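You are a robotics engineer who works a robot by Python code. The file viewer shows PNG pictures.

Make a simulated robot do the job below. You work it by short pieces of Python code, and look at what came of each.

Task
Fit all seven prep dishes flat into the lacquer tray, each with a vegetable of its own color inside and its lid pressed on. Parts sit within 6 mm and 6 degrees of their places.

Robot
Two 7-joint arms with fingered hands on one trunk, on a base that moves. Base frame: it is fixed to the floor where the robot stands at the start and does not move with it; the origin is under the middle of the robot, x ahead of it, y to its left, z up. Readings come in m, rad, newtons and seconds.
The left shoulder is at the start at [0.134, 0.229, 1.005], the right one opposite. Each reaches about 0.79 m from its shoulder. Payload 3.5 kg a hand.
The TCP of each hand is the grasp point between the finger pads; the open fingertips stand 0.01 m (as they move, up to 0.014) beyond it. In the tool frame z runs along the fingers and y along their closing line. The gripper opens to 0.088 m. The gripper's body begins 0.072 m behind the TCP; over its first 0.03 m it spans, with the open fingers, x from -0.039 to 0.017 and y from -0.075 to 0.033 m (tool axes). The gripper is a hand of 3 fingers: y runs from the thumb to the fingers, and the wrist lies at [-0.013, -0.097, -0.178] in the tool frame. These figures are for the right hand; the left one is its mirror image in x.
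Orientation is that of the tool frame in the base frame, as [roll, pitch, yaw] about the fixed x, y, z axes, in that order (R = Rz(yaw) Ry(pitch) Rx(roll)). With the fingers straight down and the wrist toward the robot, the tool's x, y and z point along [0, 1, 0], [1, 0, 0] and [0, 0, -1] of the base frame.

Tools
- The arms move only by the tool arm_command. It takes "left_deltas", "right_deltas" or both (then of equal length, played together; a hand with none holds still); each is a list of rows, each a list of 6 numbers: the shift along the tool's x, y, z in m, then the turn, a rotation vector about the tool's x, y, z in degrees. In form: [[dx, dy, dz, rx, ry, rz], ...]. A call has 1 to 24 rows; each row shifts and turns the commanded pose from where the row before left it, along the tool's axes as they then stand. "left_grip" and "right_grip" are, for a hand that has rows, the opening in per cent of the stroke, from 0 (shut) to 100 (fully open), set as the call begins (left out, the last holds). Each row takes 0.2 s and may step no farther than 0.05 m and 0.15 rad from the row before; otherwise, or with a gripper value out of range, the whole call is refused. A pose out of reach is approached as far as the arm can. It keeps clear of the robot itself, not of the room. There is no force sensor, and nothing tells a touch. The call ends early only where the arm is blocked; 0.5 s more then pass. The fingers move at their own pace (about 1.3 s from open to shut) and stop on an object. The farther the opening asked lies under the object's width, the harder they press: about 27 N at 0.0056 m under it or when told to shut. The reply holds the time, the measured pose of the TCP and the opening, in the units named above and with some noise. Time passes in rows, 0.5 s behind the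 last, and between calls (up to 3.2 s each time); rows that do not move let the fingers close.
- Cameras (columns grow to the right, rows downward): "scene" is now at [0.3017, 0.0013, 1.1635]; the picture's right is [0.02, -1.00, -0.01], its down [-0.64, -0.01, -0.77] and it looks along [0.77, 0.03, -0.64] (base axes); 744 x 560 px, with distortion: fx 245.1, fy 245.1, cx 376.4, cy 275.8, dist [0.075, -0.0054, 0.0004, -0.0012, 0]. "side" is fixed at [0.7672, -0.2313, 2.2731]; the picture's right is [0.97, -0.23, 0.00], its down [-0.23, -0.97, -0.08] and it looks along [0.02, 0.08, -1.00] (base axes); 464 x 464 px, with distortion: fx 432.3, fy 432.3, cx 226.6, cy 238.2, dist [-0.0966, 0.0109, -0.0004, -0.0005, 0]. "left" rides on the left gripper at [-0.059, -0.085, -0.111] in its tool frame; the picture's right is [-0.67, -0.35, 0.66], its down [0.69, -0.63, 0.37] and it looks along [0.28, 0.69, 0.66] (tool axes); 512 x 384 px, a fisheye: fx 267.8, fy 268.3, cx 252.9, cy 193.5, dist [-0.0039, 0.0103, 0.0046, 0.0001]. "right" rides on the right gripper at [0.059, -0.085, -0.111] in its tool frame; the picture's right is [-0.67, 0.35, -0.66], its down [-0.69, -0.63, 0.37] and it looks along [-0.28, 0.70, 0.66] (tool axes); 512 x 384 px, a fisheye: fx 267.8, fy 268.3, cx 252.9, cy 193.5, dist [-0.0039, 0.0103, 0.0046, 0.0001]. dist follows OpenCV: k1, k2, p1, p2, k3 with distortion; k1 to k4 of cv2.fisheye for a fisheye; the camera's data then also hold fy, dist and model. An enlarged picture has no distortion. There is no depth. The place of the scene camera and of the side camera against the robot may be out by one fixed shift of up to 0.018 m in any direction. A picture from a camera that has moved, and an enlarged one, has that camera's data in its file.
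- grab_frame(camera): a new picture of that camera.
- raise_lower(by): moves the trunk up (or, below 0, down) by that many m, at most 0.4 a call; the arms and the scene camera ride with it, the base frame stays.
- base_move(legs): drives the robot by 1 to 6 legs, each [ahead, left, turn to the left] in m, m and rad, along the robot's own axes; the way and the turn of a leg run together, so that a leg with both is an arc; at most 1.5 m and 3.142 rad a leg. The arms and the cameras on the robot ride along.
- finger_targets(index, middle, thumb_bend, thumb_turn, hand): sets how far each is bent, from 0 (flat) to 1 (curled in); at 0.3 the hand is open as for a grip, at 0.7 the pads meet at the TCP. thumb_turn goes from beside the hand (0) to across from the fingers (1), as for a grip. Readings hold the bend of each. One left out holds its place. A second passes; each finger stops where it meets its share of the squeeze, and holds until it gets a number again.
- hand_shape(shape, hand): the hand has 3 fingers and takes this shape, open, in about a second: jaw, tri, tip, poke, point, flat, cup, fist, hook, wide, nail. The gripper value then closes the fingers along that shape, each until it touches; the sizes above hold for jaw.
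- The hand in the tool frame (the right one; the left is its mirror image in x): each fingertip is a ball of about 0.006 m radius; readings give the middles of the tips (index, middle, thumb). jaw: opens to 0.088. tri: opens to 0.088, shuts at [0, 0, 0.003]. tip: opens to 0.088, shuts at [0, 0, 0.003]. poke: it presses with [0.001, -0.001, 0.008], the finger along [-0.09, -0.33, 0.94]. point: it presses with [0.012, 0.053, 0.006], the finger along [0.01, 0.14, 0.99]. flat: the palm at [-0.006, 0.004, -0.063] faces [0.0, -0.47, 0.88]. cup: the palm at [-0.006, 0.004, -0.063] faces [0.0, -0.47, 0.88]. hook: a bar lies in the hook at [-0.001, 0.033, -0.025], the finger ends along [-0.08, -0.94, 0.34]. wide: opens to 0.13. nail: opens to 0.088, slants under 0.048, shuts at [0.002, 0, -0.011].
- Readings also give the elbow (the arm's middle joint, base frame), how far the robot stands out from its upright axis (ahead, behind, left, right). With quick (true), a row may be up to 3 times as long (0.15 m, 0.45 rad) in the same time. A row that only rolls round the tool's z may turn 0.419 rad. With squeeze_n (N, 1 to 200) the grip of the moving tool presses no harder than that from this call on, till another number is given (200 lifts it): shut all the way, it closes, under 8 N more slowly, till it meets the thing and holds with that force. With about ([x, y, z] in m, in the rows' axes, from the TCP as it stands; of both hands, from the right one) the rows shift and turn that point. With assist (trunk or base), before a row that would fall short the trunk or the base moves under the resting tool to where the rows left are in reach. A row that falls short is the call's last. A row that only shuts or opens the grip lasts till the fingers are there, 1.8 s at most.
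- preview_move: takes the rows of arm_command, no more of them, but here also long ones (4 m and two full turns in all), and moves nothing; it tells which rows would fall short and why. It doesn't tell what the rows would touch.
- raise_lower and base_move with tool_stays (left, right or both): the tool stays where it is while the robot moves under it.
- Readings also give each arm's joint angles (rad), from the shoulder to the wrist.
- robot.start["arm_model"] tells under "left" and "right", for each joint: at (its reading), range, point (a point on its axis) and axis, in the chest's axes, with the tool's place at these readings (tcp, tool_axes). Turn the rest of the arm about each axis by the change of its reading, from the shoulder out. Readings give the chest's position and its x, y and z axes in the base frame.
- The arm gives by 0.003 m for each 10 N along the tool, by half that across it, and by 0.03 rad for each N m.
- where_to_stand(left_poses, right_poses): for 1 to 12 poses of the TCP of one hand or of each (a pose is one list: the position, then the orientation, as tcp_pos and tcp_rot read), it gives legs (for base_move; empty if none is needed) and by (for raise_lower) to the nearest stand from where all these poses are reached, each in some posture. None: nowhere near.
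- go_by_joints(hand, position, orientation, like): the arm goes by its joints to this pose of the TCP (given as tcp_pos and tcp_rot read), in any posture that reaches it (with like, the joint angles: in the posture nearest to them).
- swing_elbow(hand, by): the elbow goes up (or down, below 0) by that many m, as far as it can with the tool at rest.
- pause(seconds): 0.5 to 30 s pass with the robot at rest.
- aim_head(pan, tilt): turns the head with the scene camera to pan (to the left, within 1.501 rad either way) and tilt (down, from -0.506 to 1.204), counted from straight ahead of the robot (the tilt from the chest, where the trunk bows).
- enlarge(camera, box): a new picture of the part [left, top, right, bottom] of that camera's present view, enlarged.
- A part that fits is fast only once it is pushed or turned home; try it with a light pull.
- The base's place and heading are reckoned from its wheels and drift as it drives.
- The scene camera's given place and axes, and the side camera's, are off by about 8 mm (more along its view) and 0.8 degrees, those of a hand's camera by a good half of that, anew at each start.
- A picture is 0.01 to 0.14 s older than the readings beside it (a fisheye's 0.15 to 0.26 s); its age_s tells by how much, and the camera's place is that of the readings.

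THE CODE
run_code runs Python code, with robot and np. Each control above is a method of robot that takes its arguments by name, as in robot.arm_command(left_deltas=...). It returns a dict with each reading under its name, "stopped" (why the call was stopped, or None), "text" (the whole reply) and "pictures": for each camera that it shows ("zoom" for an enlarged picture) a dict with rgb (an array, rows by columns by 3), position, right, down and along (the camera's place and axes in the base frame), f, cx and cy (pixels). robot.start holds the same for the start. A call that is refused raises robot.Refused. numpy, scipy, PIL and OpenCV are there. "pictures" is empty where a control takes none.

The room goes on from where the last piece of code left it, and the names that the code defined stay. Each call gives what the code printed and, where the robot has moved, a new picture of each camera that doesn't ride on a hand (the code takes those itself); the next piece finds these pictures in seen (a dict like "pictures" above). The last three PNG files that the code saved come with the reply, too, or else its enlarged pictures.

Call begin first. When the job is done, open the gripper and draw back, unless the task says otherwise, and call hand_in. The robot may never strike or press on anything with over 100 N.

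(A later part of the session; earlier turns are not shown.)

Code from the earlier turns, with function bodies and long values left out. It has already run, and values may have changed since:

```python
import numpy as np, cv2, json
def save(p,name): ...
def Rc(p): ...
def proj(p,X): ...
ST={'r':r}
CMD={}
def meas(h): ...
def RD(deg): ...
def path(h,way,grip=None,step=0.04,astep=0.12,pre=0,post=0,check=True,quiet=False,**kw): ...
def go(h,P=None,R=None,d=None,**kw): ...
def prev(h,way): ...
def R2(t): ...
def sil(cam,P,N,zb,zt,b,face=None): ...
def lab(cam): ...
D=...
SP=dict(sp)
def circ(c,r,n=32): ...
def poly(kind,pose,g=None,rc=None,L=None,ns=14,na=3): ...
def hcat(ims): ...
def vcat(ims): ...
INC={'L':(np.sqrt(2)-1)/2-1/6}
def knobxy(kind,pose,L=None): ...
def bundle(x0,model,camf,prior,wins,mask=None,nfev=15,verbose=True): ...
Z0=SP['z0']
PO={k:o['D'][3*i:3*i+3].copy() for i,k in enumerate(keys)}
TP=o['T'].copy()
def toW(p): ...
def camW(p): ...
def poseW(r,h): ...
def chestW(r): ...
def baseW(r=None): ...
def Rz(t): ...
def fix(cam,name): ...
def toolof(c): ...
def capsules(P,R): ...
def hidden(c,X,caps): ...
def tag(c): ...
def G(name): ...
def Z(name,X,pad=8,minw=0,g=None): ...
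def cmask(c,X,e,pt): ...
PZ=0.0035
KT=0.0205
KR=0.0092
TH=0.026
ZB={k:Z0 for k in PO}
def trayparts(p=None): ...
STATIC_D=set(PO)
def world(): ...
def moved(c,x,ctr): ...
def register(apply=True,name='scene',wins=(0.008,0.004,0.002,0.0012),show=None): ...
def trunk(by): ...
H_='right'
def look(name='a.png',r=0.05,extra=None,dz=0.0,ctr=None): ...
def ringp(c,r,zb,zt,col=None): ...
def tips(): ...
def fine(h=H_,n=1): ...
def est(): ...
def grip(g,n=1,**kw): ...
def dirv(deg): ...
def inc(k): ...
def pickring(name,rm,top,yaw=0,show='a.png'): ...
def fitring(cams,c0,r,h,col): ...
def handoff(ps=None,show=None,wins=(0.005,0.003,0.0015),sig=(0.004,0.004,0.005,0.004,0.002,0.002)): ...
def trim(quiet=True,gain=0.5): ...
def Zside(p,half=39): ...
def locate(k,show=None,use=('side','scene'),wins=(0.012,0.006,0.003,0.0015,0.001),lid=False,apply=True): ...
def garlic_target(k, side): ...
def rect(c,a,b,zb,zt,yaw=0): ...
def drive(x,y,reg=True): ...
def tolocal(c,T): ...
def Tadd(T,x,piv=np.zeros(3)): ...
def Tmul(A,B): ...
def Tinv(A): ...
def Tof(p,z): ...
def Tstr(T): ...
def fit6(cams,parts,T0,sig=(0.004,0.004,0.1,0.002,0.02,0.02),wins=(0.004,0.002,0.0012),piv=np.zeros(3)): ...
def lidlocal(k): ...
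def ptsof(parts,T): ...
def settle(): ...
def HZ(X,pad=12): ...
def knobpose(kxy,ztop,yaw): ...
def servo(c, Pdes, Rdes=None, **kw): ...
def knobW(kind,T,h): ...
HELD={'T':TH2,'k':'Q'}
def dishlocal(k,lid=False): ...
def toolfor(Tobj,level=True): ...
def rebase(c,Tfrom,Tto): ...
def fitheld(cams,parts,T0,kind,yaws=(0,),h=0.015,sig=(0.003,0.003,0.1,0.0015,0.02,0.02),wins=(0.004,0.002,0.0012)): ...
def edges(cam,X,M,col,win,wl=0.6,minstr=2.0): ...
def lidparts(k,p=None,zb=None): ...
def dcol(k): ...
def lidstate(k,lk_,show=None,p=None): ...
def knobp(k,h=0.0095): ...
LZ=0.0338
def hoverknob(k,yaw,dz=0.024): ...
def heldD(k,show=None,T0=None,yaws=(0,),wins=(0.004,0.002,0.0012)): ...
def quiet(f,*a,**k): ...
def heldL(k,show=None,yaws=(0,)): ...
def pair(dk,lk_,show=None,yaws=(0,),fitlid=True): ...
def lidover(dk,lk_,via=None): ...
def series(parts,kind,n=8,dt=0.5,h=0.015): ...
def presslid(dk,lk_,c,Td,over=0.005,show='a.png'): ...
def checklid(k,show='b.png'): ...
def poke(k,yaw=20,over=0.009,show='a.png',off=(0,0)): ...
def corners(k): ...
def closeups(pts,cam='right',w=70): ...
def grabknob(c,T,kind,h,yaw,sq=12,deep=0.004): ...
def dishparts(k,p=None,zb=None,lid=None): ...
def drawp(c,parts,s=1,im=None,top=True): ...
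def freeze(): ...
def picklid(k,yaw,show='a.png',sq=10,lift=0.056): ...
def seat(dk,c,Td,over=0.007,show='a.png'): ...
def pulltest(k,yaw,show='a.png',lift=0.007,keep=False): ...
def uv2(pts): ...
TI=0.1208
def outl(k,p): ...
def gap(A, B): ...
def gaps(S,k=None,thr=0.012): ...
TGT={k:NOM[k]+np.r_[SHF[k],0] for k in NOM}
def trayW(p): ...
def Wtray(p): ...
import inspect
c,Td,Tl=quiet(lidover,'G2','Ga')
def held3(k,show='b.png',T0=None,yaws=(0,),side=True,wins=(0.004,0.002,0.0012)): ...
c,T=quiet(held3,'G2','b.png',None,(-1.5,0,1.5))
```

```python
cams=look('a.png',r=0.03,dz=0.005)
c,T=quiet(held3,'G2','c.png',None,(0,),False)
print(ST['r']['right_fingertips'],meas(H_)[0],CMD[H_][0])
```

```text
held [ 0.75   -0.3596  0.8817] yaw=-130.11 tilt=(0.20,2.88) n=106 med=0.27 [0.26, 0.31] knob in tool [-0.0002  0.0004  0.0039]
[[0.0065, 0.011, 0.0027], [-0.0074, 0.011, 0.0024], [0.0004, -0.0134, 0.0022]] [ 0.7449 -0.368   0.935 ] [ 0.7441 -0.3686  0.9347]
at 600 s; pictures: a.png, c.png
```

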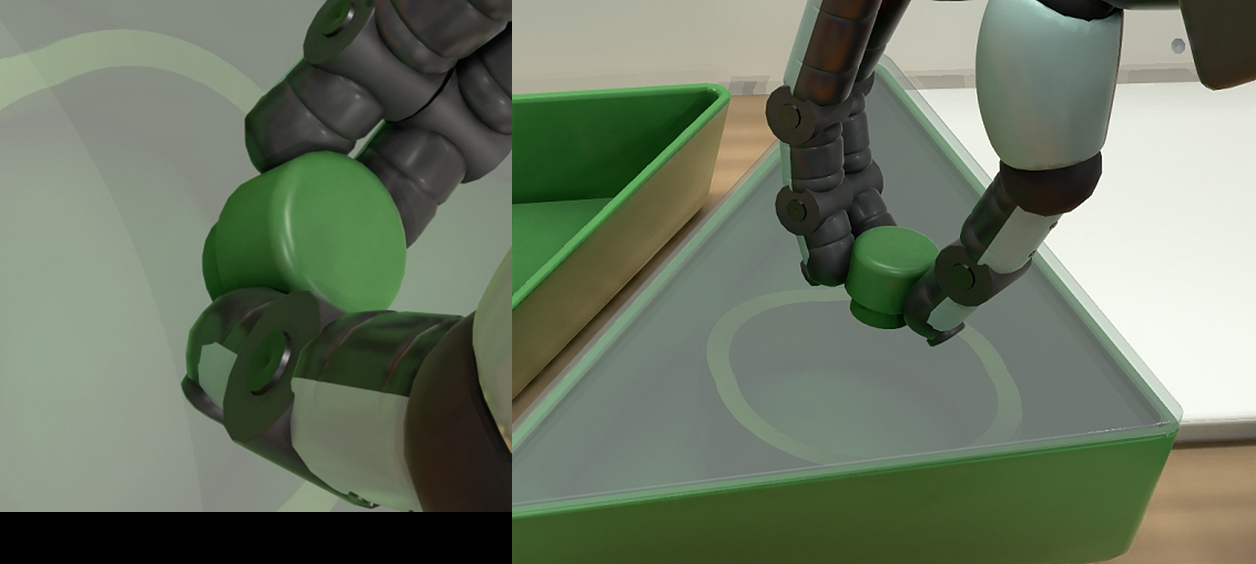

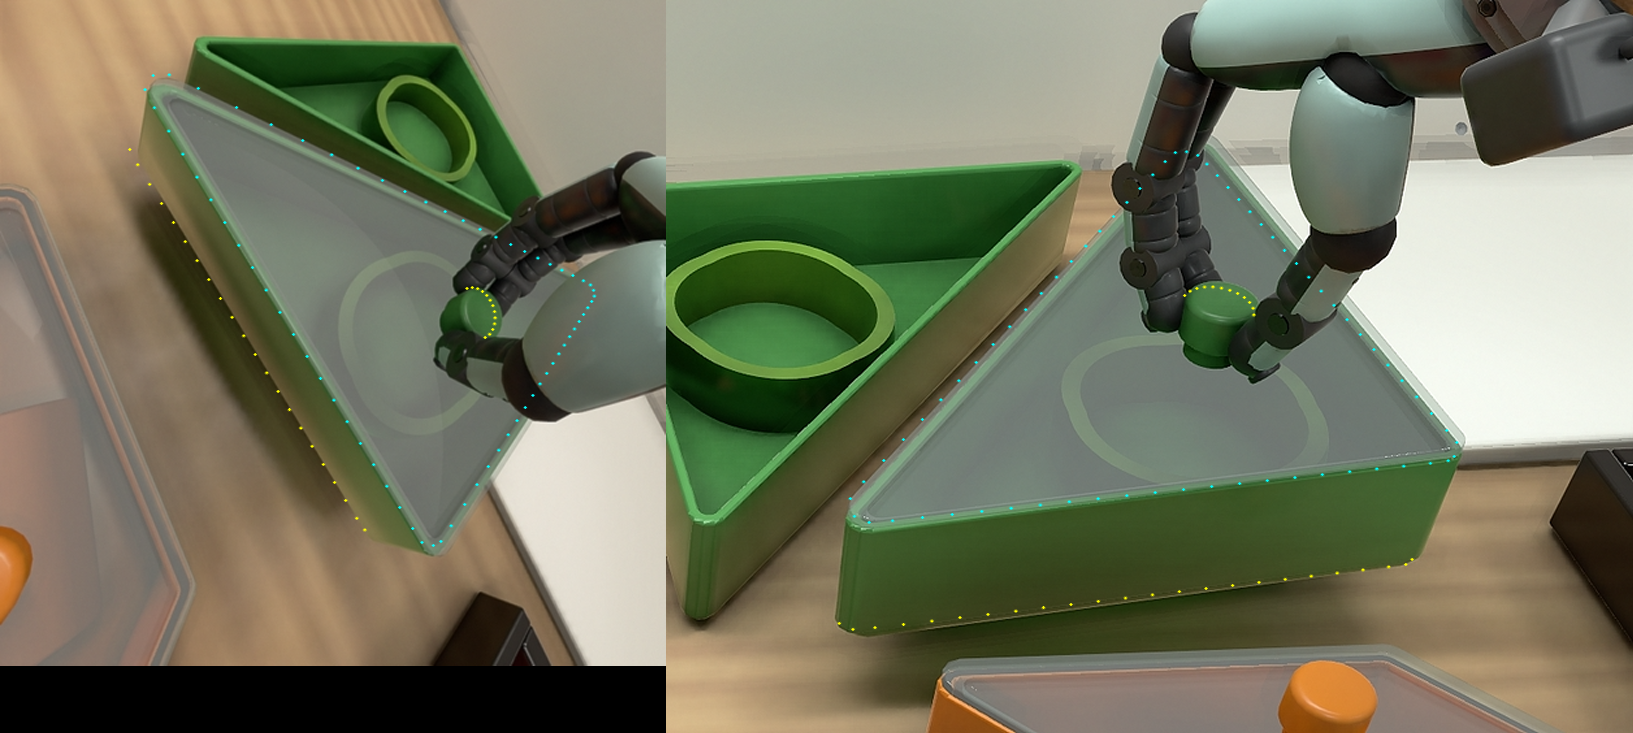

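```python
def trayinner():
    s=np.linspace(-TI+0.006,TI-0.006,30); P=[];N=[]
    for a in range(4):
        R=R2(a*np.pi/2+TP[2]); P.append(np.c_[np.full(30,TI),s]@R.T+TP[:2]); N.append(np.tile(R@[-1,0],(30,1)))
    return [dict(P=np.concatenate(P),N=np.concatenate(N),zb=Z0+0.003,zt=Z0+TH,b=0.0008,wl=0.6,minstr=3,inner=True)]
def hullmask(c,Xs,dil=3):
    m=np.zeros(c['rgb'].shape[:2],np.uint8)
    for X in Xs:
        d=X-c['position']; ok=d@c['along']>0.15*np.linalg.norm(d,axis=1)
        if ok.sum()<3: continue
        uv=np.clip(proj(c,X[ok]),-3000,3000); cv2.fillConvexPoly(m,cv2.convexHull(uv.astype(np.int32)),1)
    return cv2.dilate(m,np.ones((2*dil+1,2*dil+1),np.uint8))>0
def bodypts(k,T): return ptsof(dishlocal(k,False)[:1],T+(0,) if False else T)
def maskfn(c,X,e,pt):
    m=cmask(c,X,e,pt); key='m_tray' if pt.get('tray') else 'm_held' if pt.get('static') else None
    if key and key in c:
        h,w=c[key].shape; u=np.nan_to_num(e).round().astype(int); m&=~c[key][np.clip(u[:,1],0,h-1),np.clip(u[:,0],0,w-1)]
    return m
def statics():
    return [dict(p,tray=True) for p in trayparts()+trayinner()]+[dict(p,static=True) for k in STATIC_D for p in dishparts(k)]
def tie(cs,Th,k,sig=(0.003,0.003,0.006,0.002,0.004,0.004),wins=(0.005,0.0025,0.0012),ctr=None,ps=None):
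    # one rigid correction for pictures of one camera, from the things that stand still
    ps=ps or statics(); ctr=Th[0] if ctr is None else ctr
    held=[bodypts(k,Th)] if k else []
    for c in cs:
        lab(c); c['m_held']=hullmask(c,held,5); c['m_tray']=c['m_held']|hullmask(c,[bodypts(j,Tof(PO[j],ZB[j])) for j in STATIC_D],3)
    x=bundle(np.zeros(6),lambda x:ps,lambda x:[moved(c,x,ctr) for c in cs],lambda x:x/np.array(sig),wins,maskfn,verbose=False)
    print(' tie',cs[0].get('name'),(x*1000).round(1),'sd',(np.sqrt(np.diag(ST['cov']))*1000).round(1),'n=%d med=%.2f'%ST['fitq'])
    return [moved(c,x,ctr) for c in cs]
def multifit(cs,k,T0,yaws=(0,),tilts=((0,0),),sig=(0.002,0.002,0.1,0.0015,0.04,0.04),wins=(0.003,0.0018,0.0011)):
    ps=dishlocal(k,True); piv=np.array([INC.get(D[k][0],0)*SP['L'],0,0.049]); out=[]
    import io,contextlib
    for y in yaws:
        for t in tilts:
            T=Tadd(T0,[0,0,np.radians(y),0,np.radians(t[0]),np.radians(t[1])],piv)
            with contextlib.redirect_stdout(io.StringIO()):
                for it in range(2): T=fit6(cs,ps,T,sig,wins,piv)
            r=ST['res'][2]; out.append((float(np.exp(-(r/0.0003)**2).sum()),len(r),T))
    out.sort(key=lambda a:-a[0]); return out
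STATIC_D.discard('G2')
T0=Tmul(meas(H_),Tmul(Tinv((knobpose(inc('G2'),ZB['G2']+LZ+KT-0.003,25),RD(25))),Tof(PO['G2'],ZB['G2'])))
X=ptsof(dishlocal('G2',True),T0); g=G(H_); c=HZ(X); s=G('scene'); c2=Z('scene',X,24,70)
(ct,gt)=tie([c,g],T0,'G2'); (c2t,st)=tie([c2,s],T0,'G2')
TL5=((0,0),(2,0),(-2,0),(0,2),(0,-2))
for cs in ([ct],[c2t],[ct,c2t]):
    o=multifit(cs,'G2',T0,(0,),TL5)
    for a in o[:3]: print(len(cs),'%.0f/%d'%a[:2],Tstr(a[2]))
T=o[0][2]; ps=dishlocal('G2',True)
save(hcat([drawp(q,statics(),1.3,drawp(tolocal(q,T),ps,1.3)) for q in (ct,c2t)]),'c.png')
```

```text
 tie right [ 0.8  2.   1.6 -2.  -0.   3.2] sd [0.2 0.3 1.7 0.4 3.  2.2] n=136 med=0.15
 tie scene [ 0.1 -0.3  0.4 -0.3 -0.8 -2.7] sd [0.1 0.1 0.5 0.1 0.5 0.7] n=860 med=0.35
1 35/40 [ 0.7522 -0.3603  0.8841] yaw=-130.35 tilt=(0.37,0.18)
1 35/39 [ 0.7521 -0.3604  0.8841] yaw=-130.42 tilt=(0.17,0.23)
1 35/39 [ 0.7522 -0.3604  0.8841] yaw=-130.29 tilt=(0.56,0.11)
1 37/58 [ 0.7462 -0.3607  0.8842] yaw=-129.67 tilt=(-0.46,3.56)
1 37/60 [ 0.7465 -0.3608  0.884 ] yaw=-129.70 tilt=(-0.48,3.54)
1 37/59 [ 0.7462 -0.3607  0.8842] yaw=-129.67 tilt=(-0.43,3.54)
2 46/100 [ 0.7505 -0.3604  0.8813] yaw=-130.20 tilt=(0.08,2.83)
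2 44/99 [ 0.7501 -0.3605  0.8809] yaw=-130.30 tilt=(-0.20,3.34)
2 43/101 [ 0.7506 -0.3606  0.8818] yaw=-130.39 tilt=(0.03,2.44)
at 600 s; pictures: c.png
```

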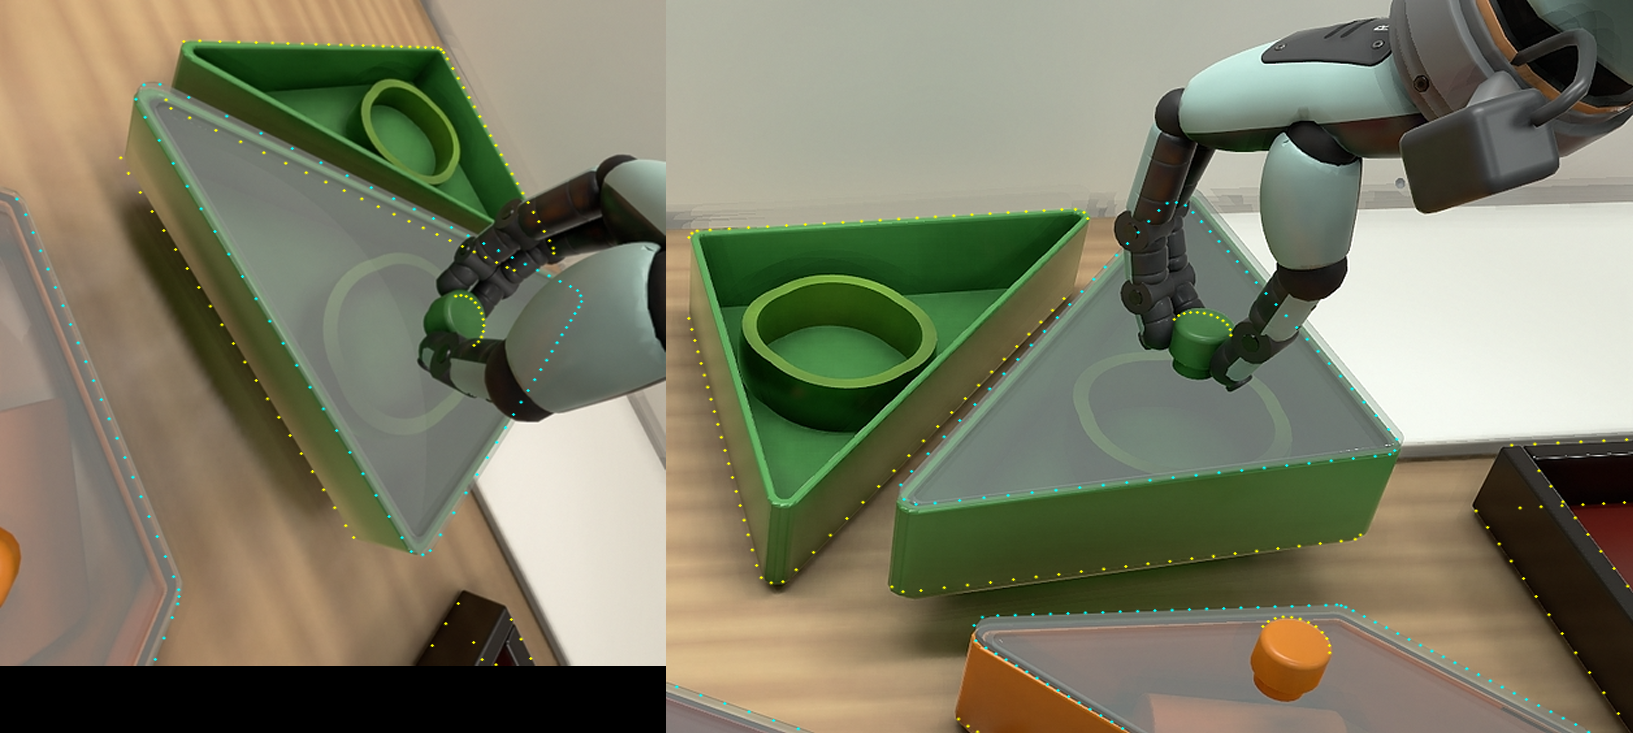

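```python
T=multifit([ct],'G2',T0)[0][2]; print(Tstr(T))
save(hcat([drawp(tolocal(q,T),ps,1.3) for q in (ct,c2t)]),'c.png')
HELD['T']=Tmul(Tinv(toolof(c)),multifit([c],'G2',T0)[0][2]); print(knobW('L',HELD['T'],0.049))
```

```text
[ 0.7522 -0.3603  0.8841] yaw=-130.35 tilt=(0.37,0.18)
[-0.0021 -0.0017 -0.0002]
at 600 s; pictures: c.png
```

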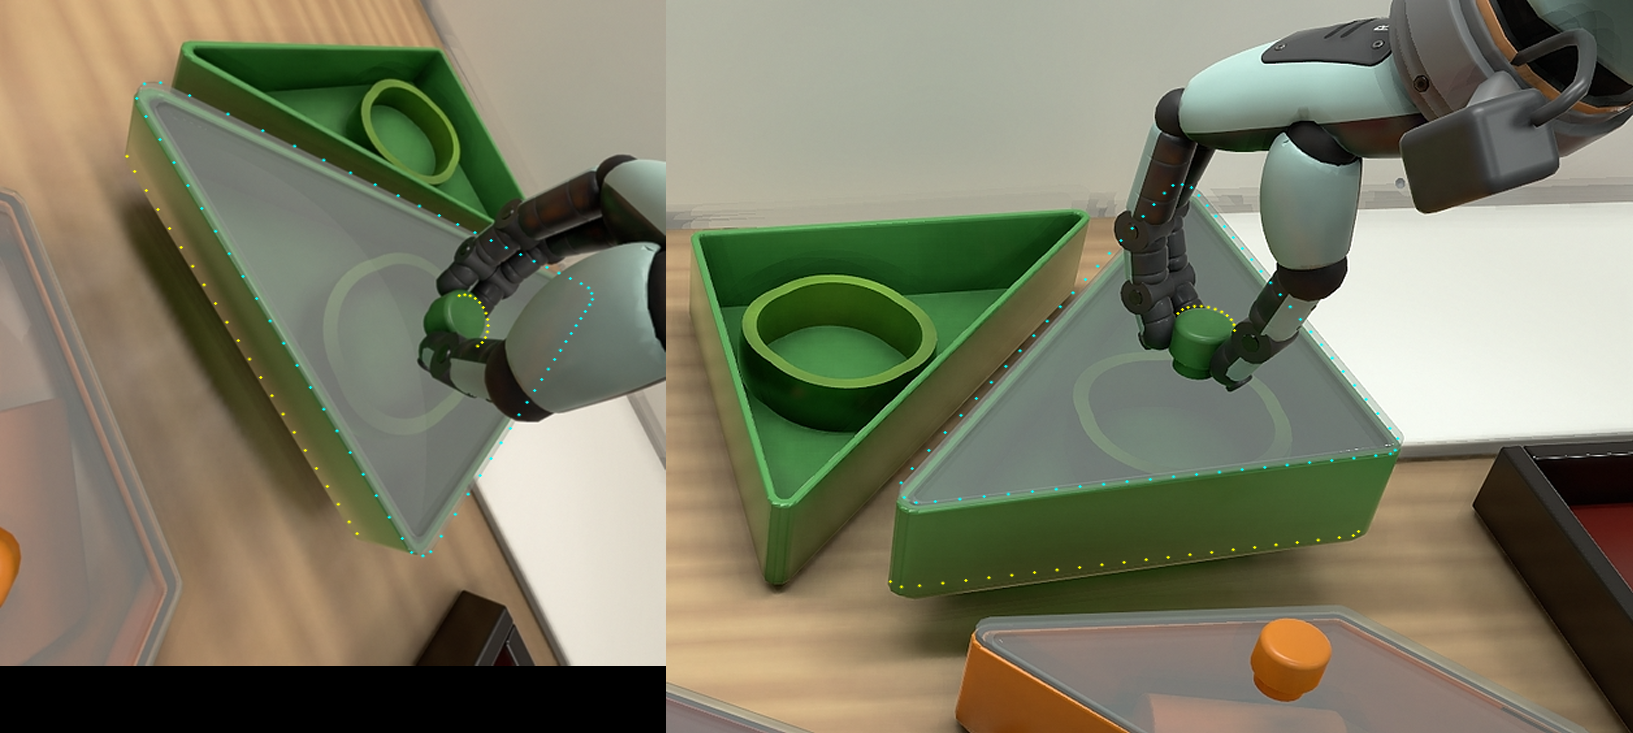

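```python
Tlev=T; Ttil=multifit([c2t],'G2',T0)[0][2]
def two(q,Ts,s=1.4):
    im=cv2.resize(q['rgb'],None,fx=s,fy=s,interpolation=cv2.INTER_CUBIC)
    for Tq,colr in zip(Ts,[(255,0,0),(0,0,255)]):
        ql=tolocal(q,Tq)
        for pt in dishlocal('G2',True):
            X,M,f=sil(ql,pt['P'],pt['N'],pt['zb'],pt['zt'],pt.get('b',0.0008)); X=X[~f] if pt['only']=='top' else X[f]
            for u in (proj(ql,X)+0.5)*s-0.5:
                if np.abs(u).max()<5000: cv2.circle(im,tuple(np.round(u*16).astype(int)),20,colr,-1,cv2.LINE_AA,4)
    return im
xh=np.array([0.8,2.,1.6,-2.,0,3.2])/1000; xs=np.array([0.1,-0.3,0.4,-0.3,-0.8,-2.7])/1000
P,N=poly('L',np.zeros(3),ns=2,na=1); Vs=[np.array([0.04*1.0,0]),np.array([-0.04,0.12]),np.array([-0.04,-0.12])]
Vs=[np.array([0.075,0]),np.array([-0.037,0.108]),np.array([-0.037,-0.108])]
ims=[]
for v in Vs:
    Xc=np.array([np.r_[v+d,z] for d in ([0.015,0.015],[-0.015,-0.015],[0.015,-0.015],[-0.015,0.015]) for z in (0,0.04)])@T[1].T+T[0]
    row=[]
    for nm,xx in (('right',xh),('scene',xs)):
        try: row.append(two(moved(Z(nm,Xc,4,50),xx,T0[0]),[Tlev,Ttil],1.0))
        except Exception as e: print(nm,e)
    ims.append(hcat(row))
save(vcat([ims[0],ims[2]]),'a.png'); save(ims[1],'b.png')
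zs=Zside(T[0]+[0,0,0.03],36); save(two(zs,[Tlev,Ttil],2),'c.png')
```

```text
at 600 s; pictures: a.png, b.png, c.png
```

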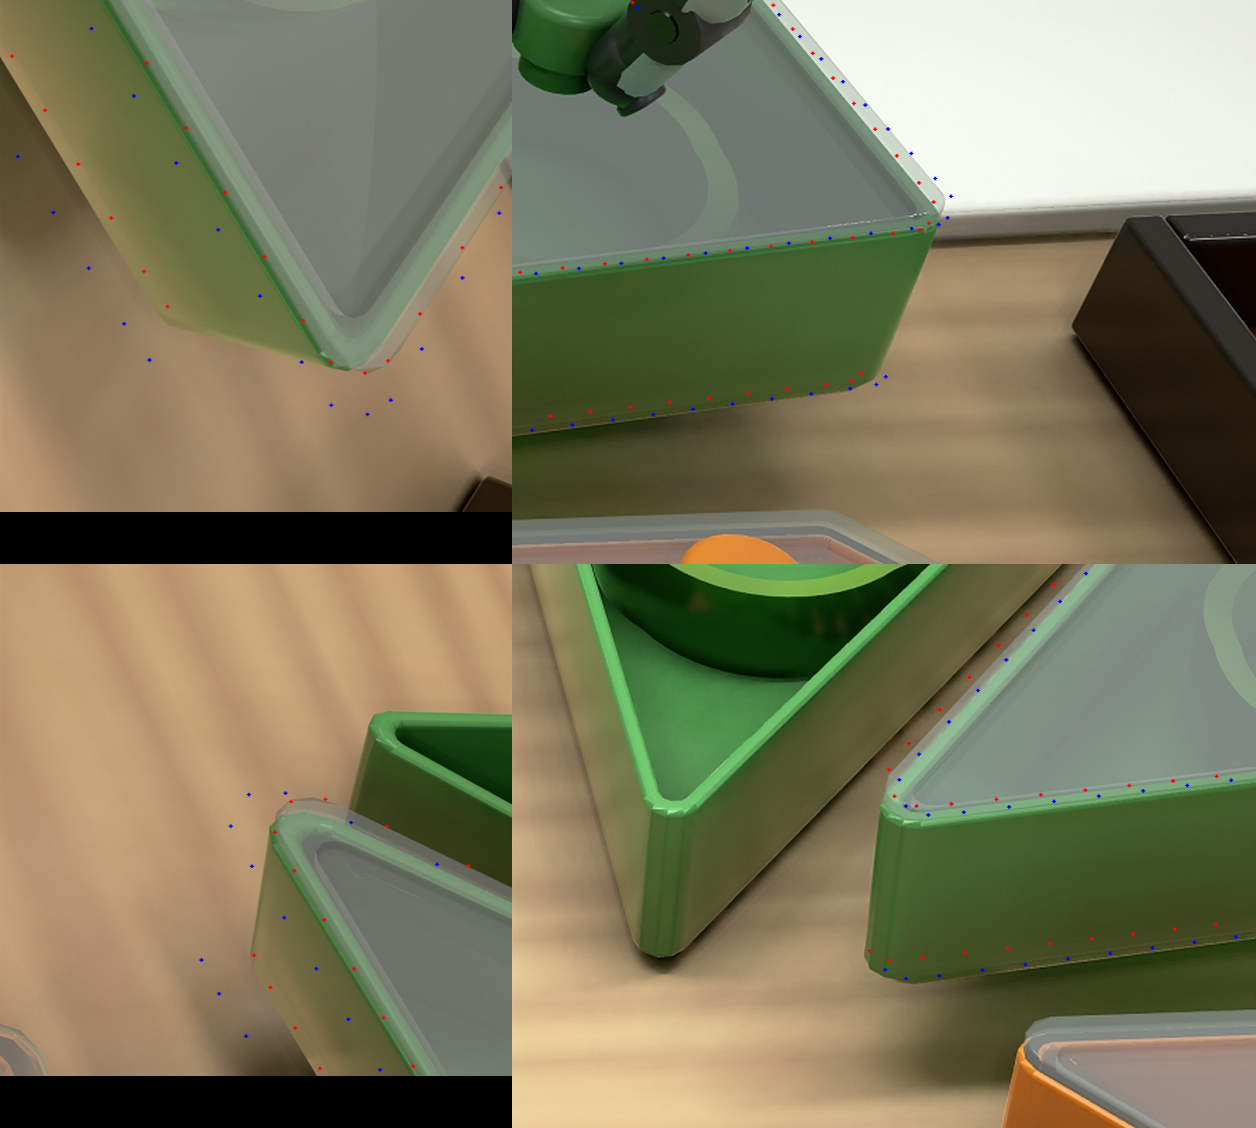

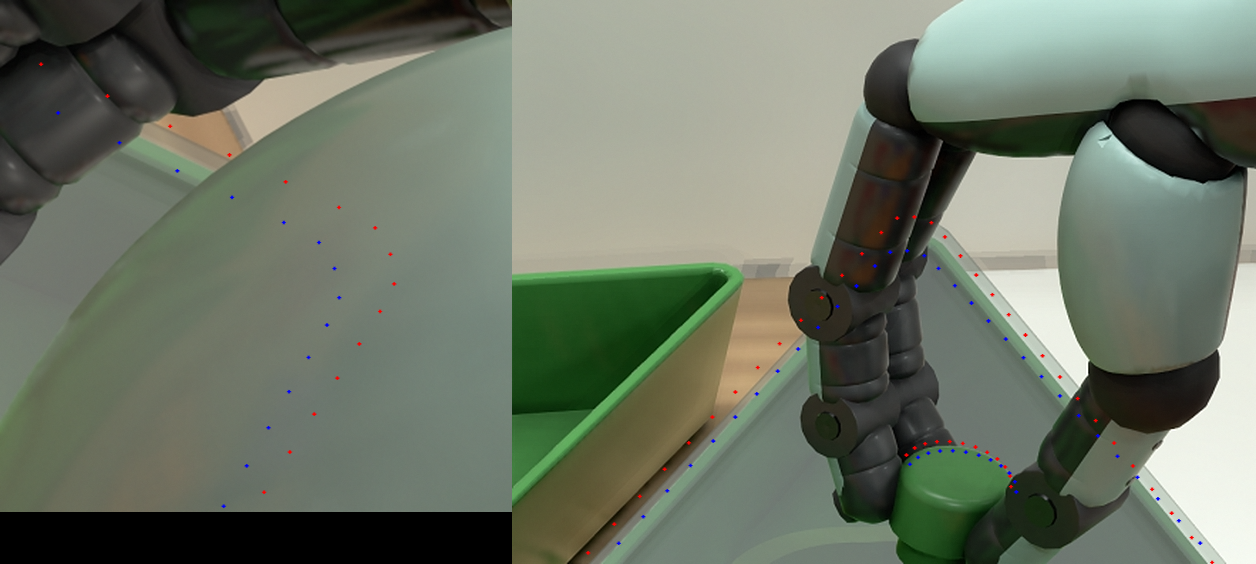

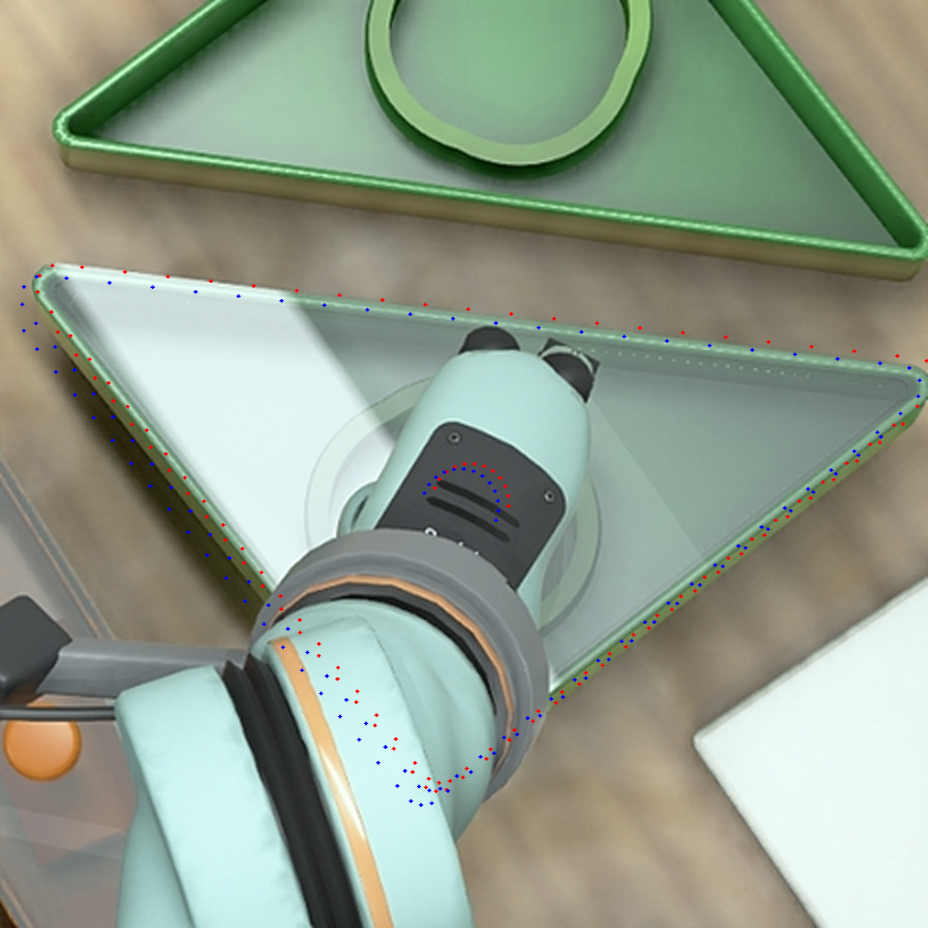

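```python
go(H_,d=[0,0,0.06],step=0.006,quiet=True)
go(H_,d=[-0.04,-0.02,0],step=0.008,quiet=True)
drive(0.08,-0.37)
def heldH(k,yaws=(-1.5,0,1.5),show='a.png',tilts=((0,0),)):
    g=G(H_); T0=Tmul(toolof(g),HELD['T']); ps=dishlocal(k,True); X=ptsof(ps,T0); c=HZ(X)
    o=multifit([c],k,T0,yaws,tilts); T=o[0][2]; HELD['T']=Tmul(Tinv(toolof(c)),T); HELD['k']=k
    print('held',Tstr(T),'%.0f/%d'%o[0][:2],'change',Tstr(Tmul(Tinv(T0),T)),'knob in tool',knobW(D[k][0],HELD['T'],0.049).round(4))
    if show: save(hcat([drawp(tolocal(q,T),ps,1.3) for q in (c,Z('scene',X,14,70))]),show)
    return c,T
c,T=heldH('G2')
ZT=Z0+0.003
Tt=toolfor(Tof(trayW(TGT['G2'])+[-0.006,0,0],ZT+0.035)); print(Tt[0]); print(prev(H_,[(np.r_[Tt[0][:2],0.995],Tt[1]),Tt,(Tt[0]-[0,0,0.04],Tt[1])]))
```

```text
register scene d(mm,mrad)= [-2.2 -5.9 -2.6  0.  -0.8 -1.2] n=1907 med=0.40
base [ 0.0809 -0.3674  0.0167]
held [ 0.6792 -0.6022  0.9459] yaw=-130.36 tilt=(-1.43,2.20) 43/51 change [ 0.0014 -0.001  -0.0008] yaw=-0.08 tilt=(-0.65,-2.21) knob in tool [-0.0014 -0.0015  0.0003]
[ 0.6744 -0.6116  0.9507]
every row is in reach
right fingertips at the last pose, as now bent (base frame): [[0.866, -0.294, 0.909], [0.865, -0.308, 0.909], [0.84, -0.3, 0.909]]
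at 607 s; pictures: scene, side, a.png
```

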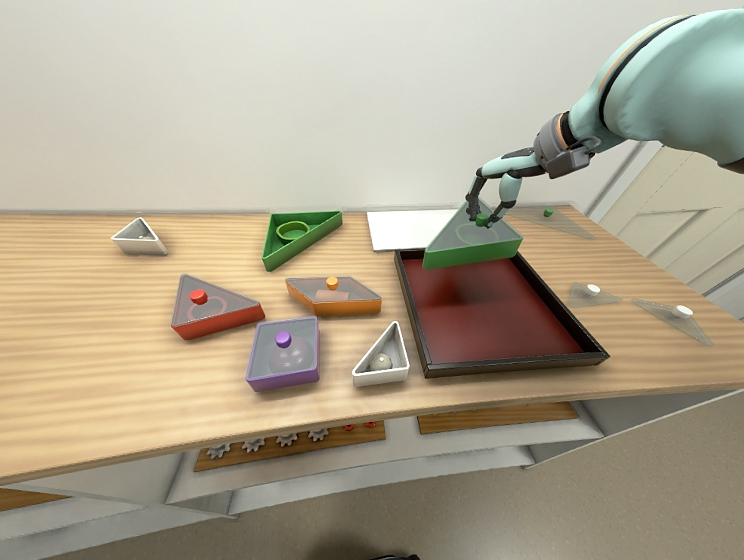

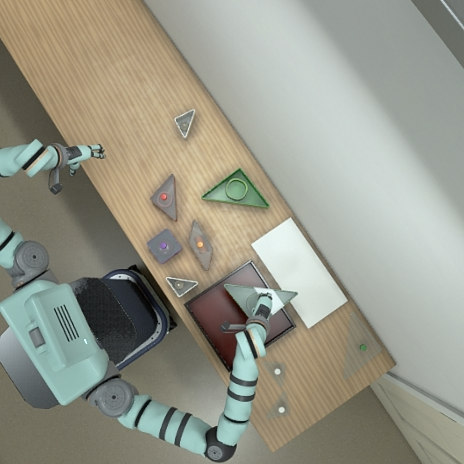

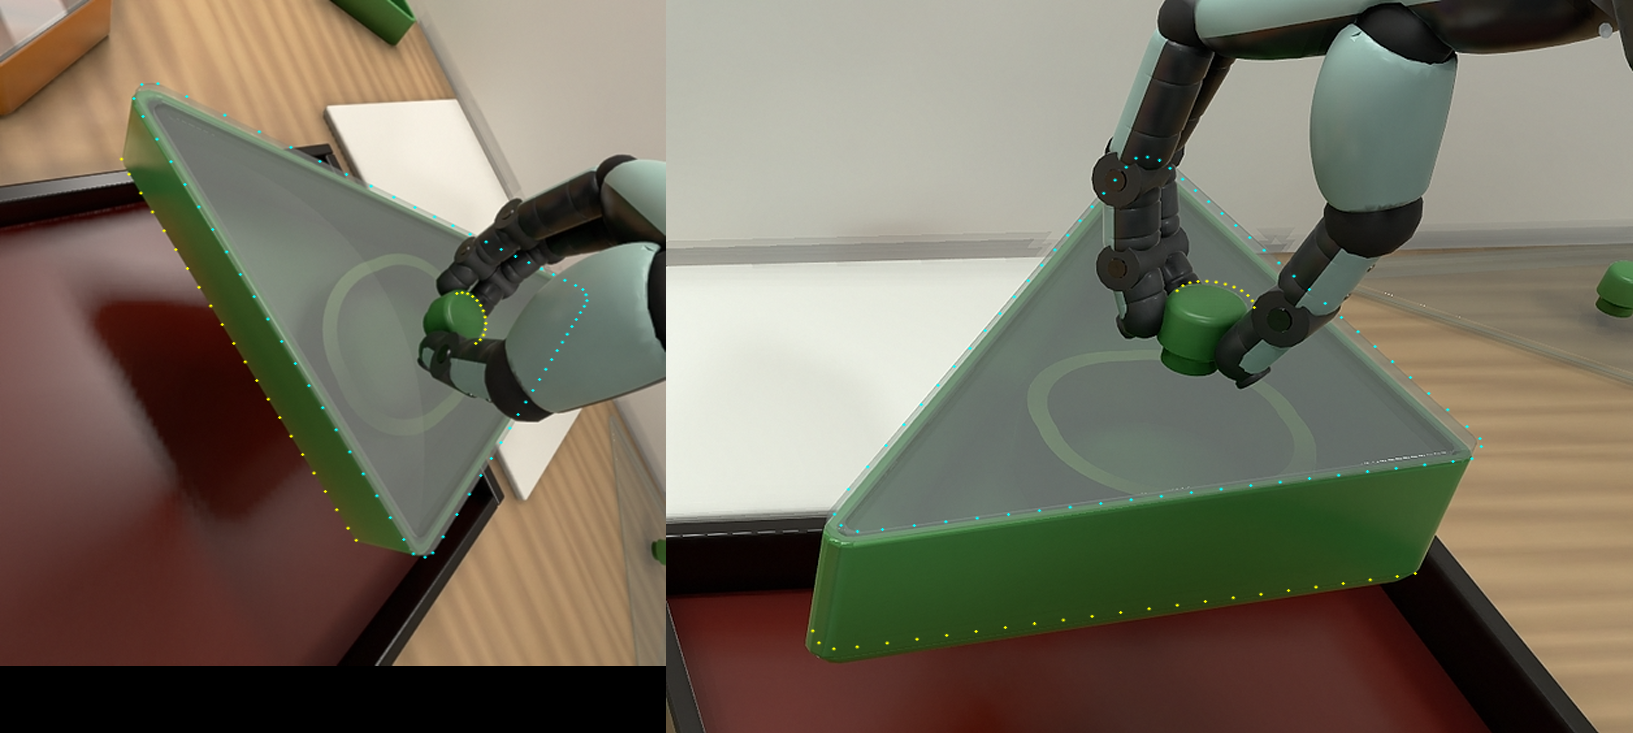

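```python
path(H_,[(np.r_[Tt[0][:2],0.985],Tt[1])],step=0.01,astep=0.05); go(H_,Tt[0]+[0,0,0.002],step=0.008); settle()
def scene3(k,show='a.png',yaws=(0,),use=(0,1,2),upd_=True):
    g=G(H_); T0=Tmul(toolof(g),HELD['T']); ps=dishlocal(k,True); X=ptsof(ps,T0)
    c=HZ(X,30); s=G('scene'); c2=Z('scene',X,24,90); zs=Zside(T0[0]+[0,0,0.03],46)
    ct,gt=tie([c,g],T0,k); c2t,st=tie([c2,s],T0,k)
    M=Tmul((ct['position'],Rc(ct)),Tinv((c['position'],Rc(c))))
    T0t=Tmul(M,T0); cs=[ct,c2t,zs]
    oh=multifit([ct],k,T0t,yaws)[0]; print('hand only',Tstr(oh[2]),'%.0f/%d'%oh[:2])
    o=multifit([cs[i] for i in use],k,oh[2],sig=(0.0015,0.0015,0.02,0.0015,0.03,0.03),wins=(0.002,0.0014,0.001))[0]; T=o[2]
    print('all      ',Tstr(T),'%.0f/%d'%o[:2])
    if upd_: HELD['T']=Tmul(Tinv(Tmul(M,toolof(c))),T)
    if show:
        ims=[drawp(q,statics(),1.2,drawp(tolocal(q,T),ps,1.2)) for q in cs]
        save(hcat(ims[:2]),show); save(drawp(zs,statics(),2,drawp(tolocal(zs,T),ps,2)),'s_'+show)
    ST['cs']=cs; ST['tool']=Tmul(M,toolof(c))
    return T
T=scene3('G2'); print(Wtray(np.r_[T[0][:2],np.arctan2(T[1][1,0],T[1][0,0])]),TGT['G2'])
```

```text
right t=610.5 P=[ 0.6757 -0.6126  0.9864] yaw=-24.6 tilt=2.7 err=[ 1.3 -1.   1.4] w=0.0105 q=[ 1.87  1.33 -1.28  1.91  1.77 -1.87  2.05] elb=[ 0.4  -0.81  1.13]
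right t=611.8 P=[ 0.6746 -0.6114  0.9541] yaw=-24.5 tilt=2.6 err=[0.2 0.2 1.4] w=0.0105 q=[ 1.8   1.32 -1.29  1.94  1.68 -1.81  2.07] elb=[ 0.4  -0.81  1.13]
 tie right [0.3 0.9 0.2 0.6 0.  0.3] sd [1.  0.3 3.5 0.6 3.9 3.5] n=62 med=0.08
 tie scene [-0.   0.   0.6  0.  -0.2 -2.3] sd [0.2 0.1 0.5 0.1 0.5 1. ] n=784 med=0.41
hand only [ 0.6829 -0.6165  0.9023] yaw=179.20 tilt=(-5.15,0.10) 30/50
all       [ 0.6826 -0.6113  0.9009] yaw=179.70 tilt=(-0.89,2.26) 127/173
[ 0.0759 -0.0002  3.1416] [ 0.0814 -0.0012  3.1416]
at 612 s; pictures: scene, side, a.png, s_a.png
```

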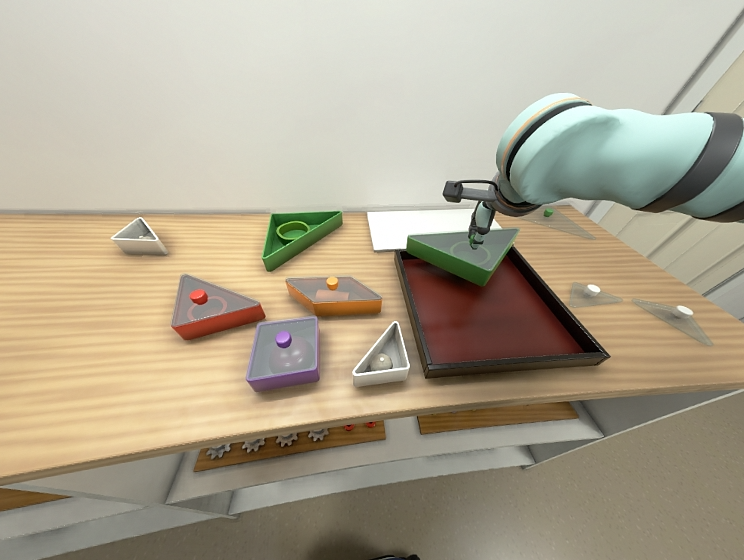

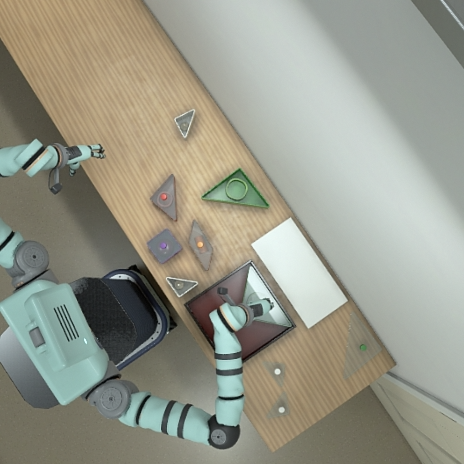

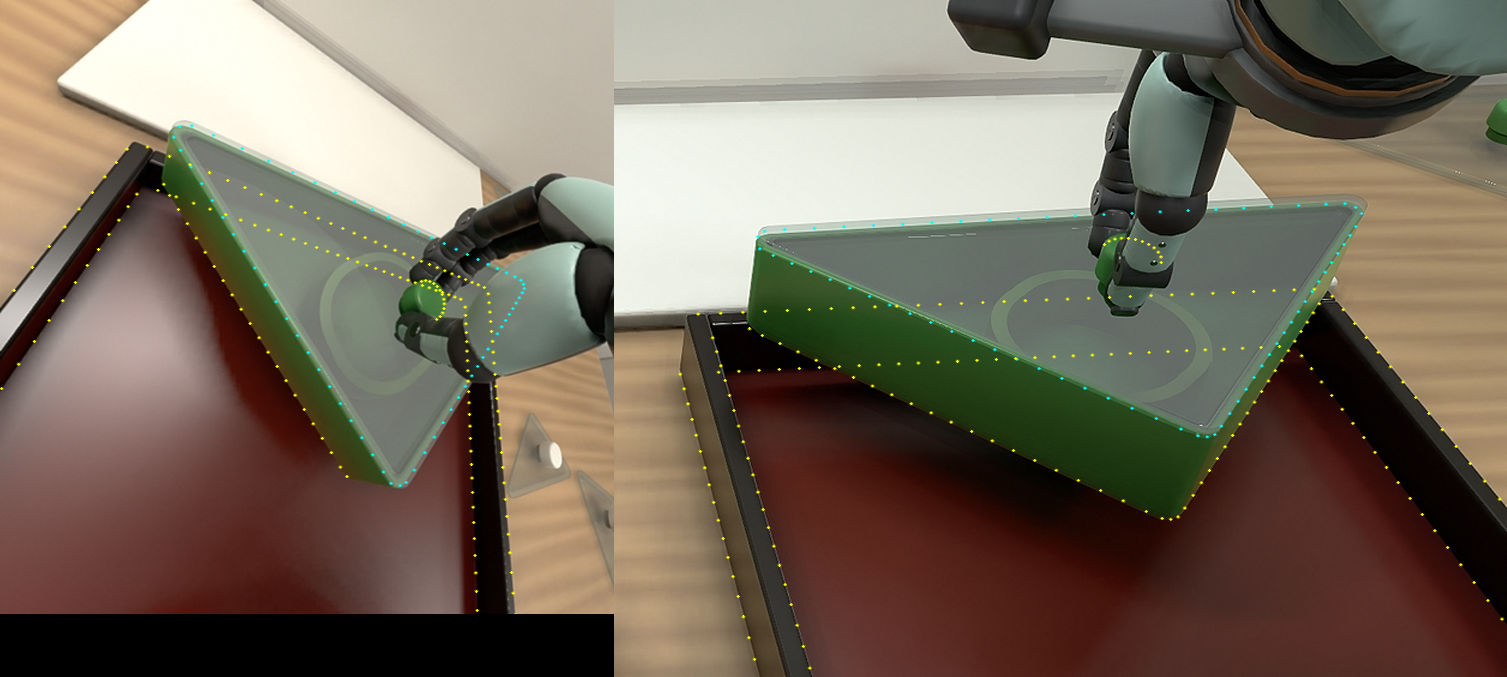

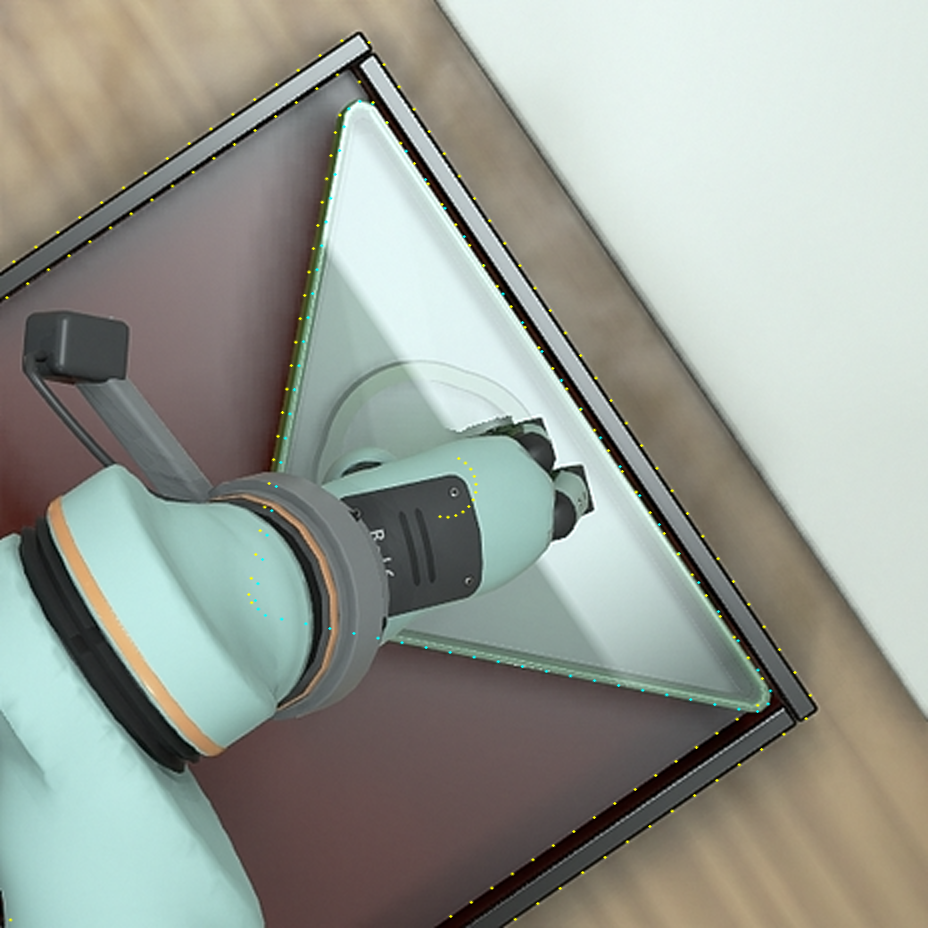

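```python
src=inspect.getsource(edges)
old="        val[:,5:-5]=((ci<co-1.0)|(I[...,0]>O[...,0]+8))&(ci<24)&(I[...,2]>-3)&(I[...,0]>25)\n"
new=old+"""        bg=Lr[:,-5:].mean(1); wb=(np.hypot(bg[:,1],bg[:,2])<9)&(bg[:,0]>60)
        val[wb,5:-5]=((ci<8)&(co<9)&(I[...,0]<O[...,0]-1.5)&(I[...,0]>0.8*bg[:,None,0])&(O[...,0]>bg[:,None,0]-3))[wb]
"""
assert old in src
edges_old=edges; EDGES_SRC=src.replace(old,new); exec(EDGES_SRC,globals())
ct,c2t,zs=ST['cs']
Tl=(T[0],Rz(np.radians(179.7)))
for cs in ([ct],[c2t],[zs],[ct,c2t],[ct,c2t,zs]):
    o=multifit(cs,'G2',Tl,(0,),((0,0),(0,2),(0,-1.5)),wins=(0.003,0.0018,0.0011))
    print(len(cs),['%.0f/%d '%a[:2]+Tstr(a[2]) for a in o[:2]])
T=o[0][2]
save(hcat([drawp(tolocal(q,T),ps,1.3) for q in (ct,c2t)]),'a.png')
```

```text
1 ['28/39 [ 0.685  -0.6129  0.9021] yaw=-179.03 tilt=(-0.96,-2.30)', '27/41 [ 0.6846 -0.6146  0.9017] yaw=-179.70 tilt=(-2.43,-2.24)']
1 ['55/92 [ 0.6797 -0.6083  0.9011] yaw=-179.89 tilt=(1.65,4.17)', '54/92 [ 0.6797 -0.6083  0.9012] yaw=-179.89 tilt=(1.65,4.16)']
1 ['57/63 [ 0.6828 -0.6109  0.9009] yaw=179.75 tilt=(-0.44,1.40)', '57/63 [ 0.683  -0.6107  0.901 ] yaw=179.78 tilt=(-0.14,1.05)']
2 ['68/120 [ 0.6807 -0.6091  0.9   ] yaw=-179.96 tilt=(1.69,4.19)', '68/120 [ 0.6807 -0.6091  0.9   ] yaw=-179.96 tilt=(1.70,4.20)']
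3 ['116/182 [ 0.6823 -0.6111  0.9007] yaw=179.70 tilt=(-0.55,2.44)', '116/182 [ 0.6823 -0.6111  0.9007] yaw=179.70 tilt=(-0.55,2.44)']
at 612 s; pictures: a.png
```

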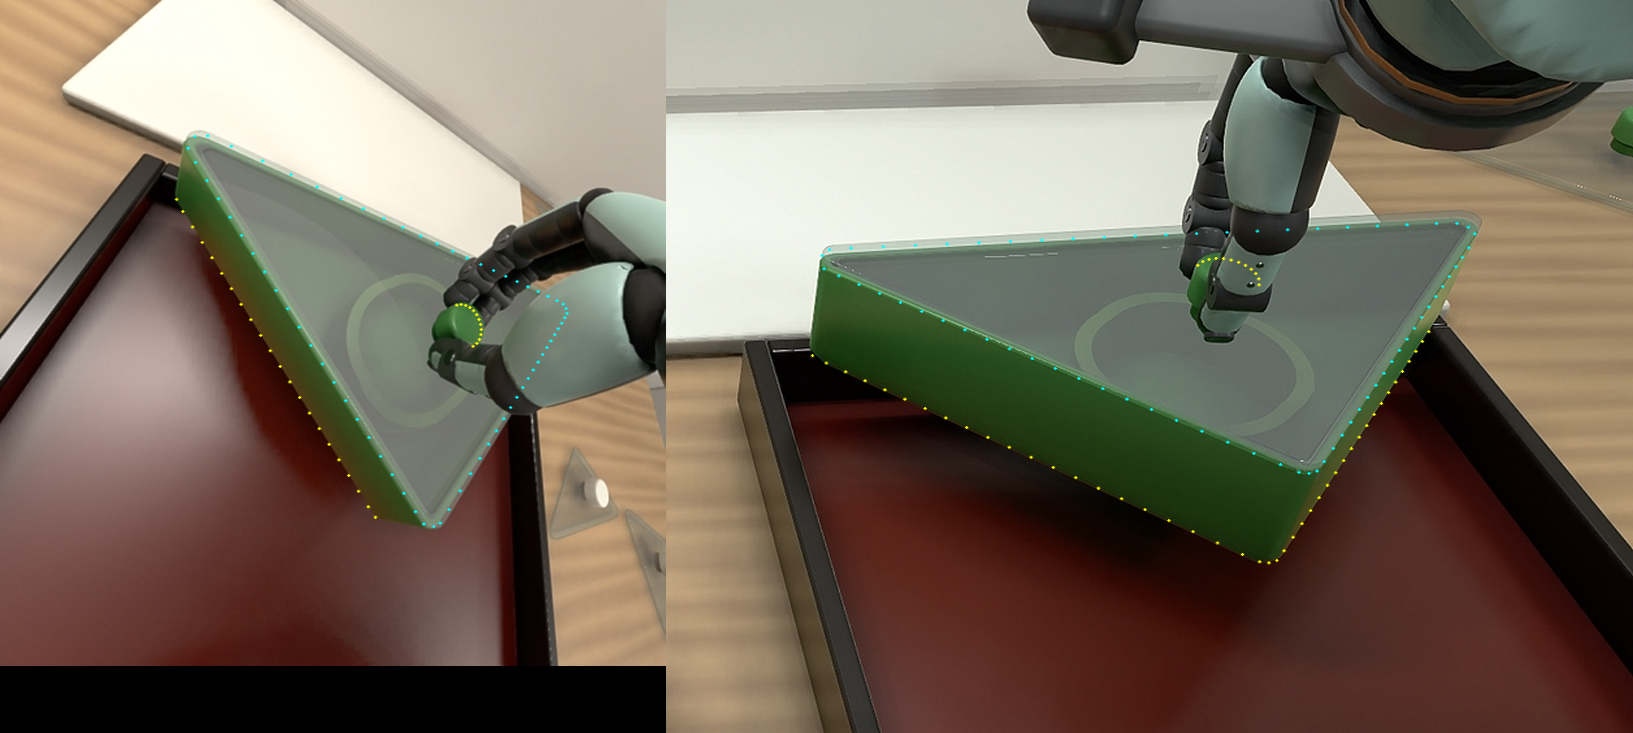

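```python
print(PZ,LZ,KT,KR)
P_,N_=poly('L',np.zeros(3),ns=40,na=3); Pk,Nk=circ(knobxy('L',np.zeros(3)),KR,24)
def mdl(x):
    return [dict(P=P_,N=N_,zb=x[6],zt=0.03,b=0.0008,col='cgreen',only='bot',wl=0.3),
            dict(P=P_,N=N_,zb=0,zt=LZ+PZ+x[7],col='lid',wl=0.6,minstr=1.0,only='top'),
            dict(P=Pk,N=Nk,zb=LZ+0.011,zt=LZ+KT,b=0.0015,col='green',only='top'),
            dict(P=P_,N=N_,zb=SP['H']-0.0003+x[8],zt=0.05,b=0.0003,col='lid',wl=0.3,minstr=3.0,only='bot',w=0.6)]
piv=np.array([0.01,0,0.049])
for t0 in (0,1.5):
    Ts=Tadd((np.array([0.6835,-0.611,0.9015]),Rz(np.radians(179.7))),[0,0,0,0,0,np.radians(t0)],piv)
    x=np.zeros(9); x[6]=-0.001; x[7]=0.001
    for it in range(2):
        x=bundle(x,mdl,lambda x:[tolocal(q,Tadd(Ts,x[:6],piv)) for q in (ct,c2t,zs)],lambda x:x/np.array([0.002,0.002,0.02,0.002,0.03,0.03,0.003,0.003,0.003]),(0.003,0.002,0.0012),cmask,verbose=False)
    T=Tadd(Ts,x[:6],piv); VI,PI,r=ST['res']
    print(Tstr(T),x[6:]*1000,'n=%d med=%.2f'%ST['fitq'],[[(int(((VI==i)&(PI==j)).sum()),round(float(np.median(r[(VI==i)&(PI==j)]))*1000,1)) for j in range(4) if ((VI==i)&(PI==j)).any()] for i in range(3)])
save(hcat([drawp(tolocal(q,T),mdl(x),1.3) for q in (ct,c2t)]),'a.png')
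v=np.array([0.075,0]);Xc=np.array([np.r_[v+d,z] for d in ([0.012,0.012],[-0.012,-0.012],[0.012,-0.012],[-0.012,0.012]) for z in (0,0.04)])@T[1].T+T[0]
q=moved(Z('scene',Xc,4,50),np.array([0,0,0.6,0,-0.2,-2.3])/1000,T[0]); save(drawp(tolocal(q,T),mdl(x),1.5),'b.png')
```

```text
0.0035 0.0338 0.0205 0.0092
[ 0.6824 -0.6111  0.9021] yaw=179.70 tilt=(-1.13,1.63) [-0.7446  1.363   1.4344] n=351 med=0.11 [[(4, 0.1), (9, -0.1), (42, -0.2)], [(84, -0.0), (8, -0.0), (84, -0.1)], [(25, 0.0), (70, 0.1), (25, 0.1)]]
[ 0.6824 -0.6111  0.9021] yaw=179.70 tilt=(-1.12,1.65) [-0.7476  1.3637  1.4413] n=350 med=0.12 [[(4, 0.2), (9, -0.1), (42, -0.2)], [(84, -0.0), (8, -0.0), (83, -0.1)], [(25, 0.0), (70, 0.1), (25, 0.1)]]
at 612 s; pictures: a.png, b.png
```

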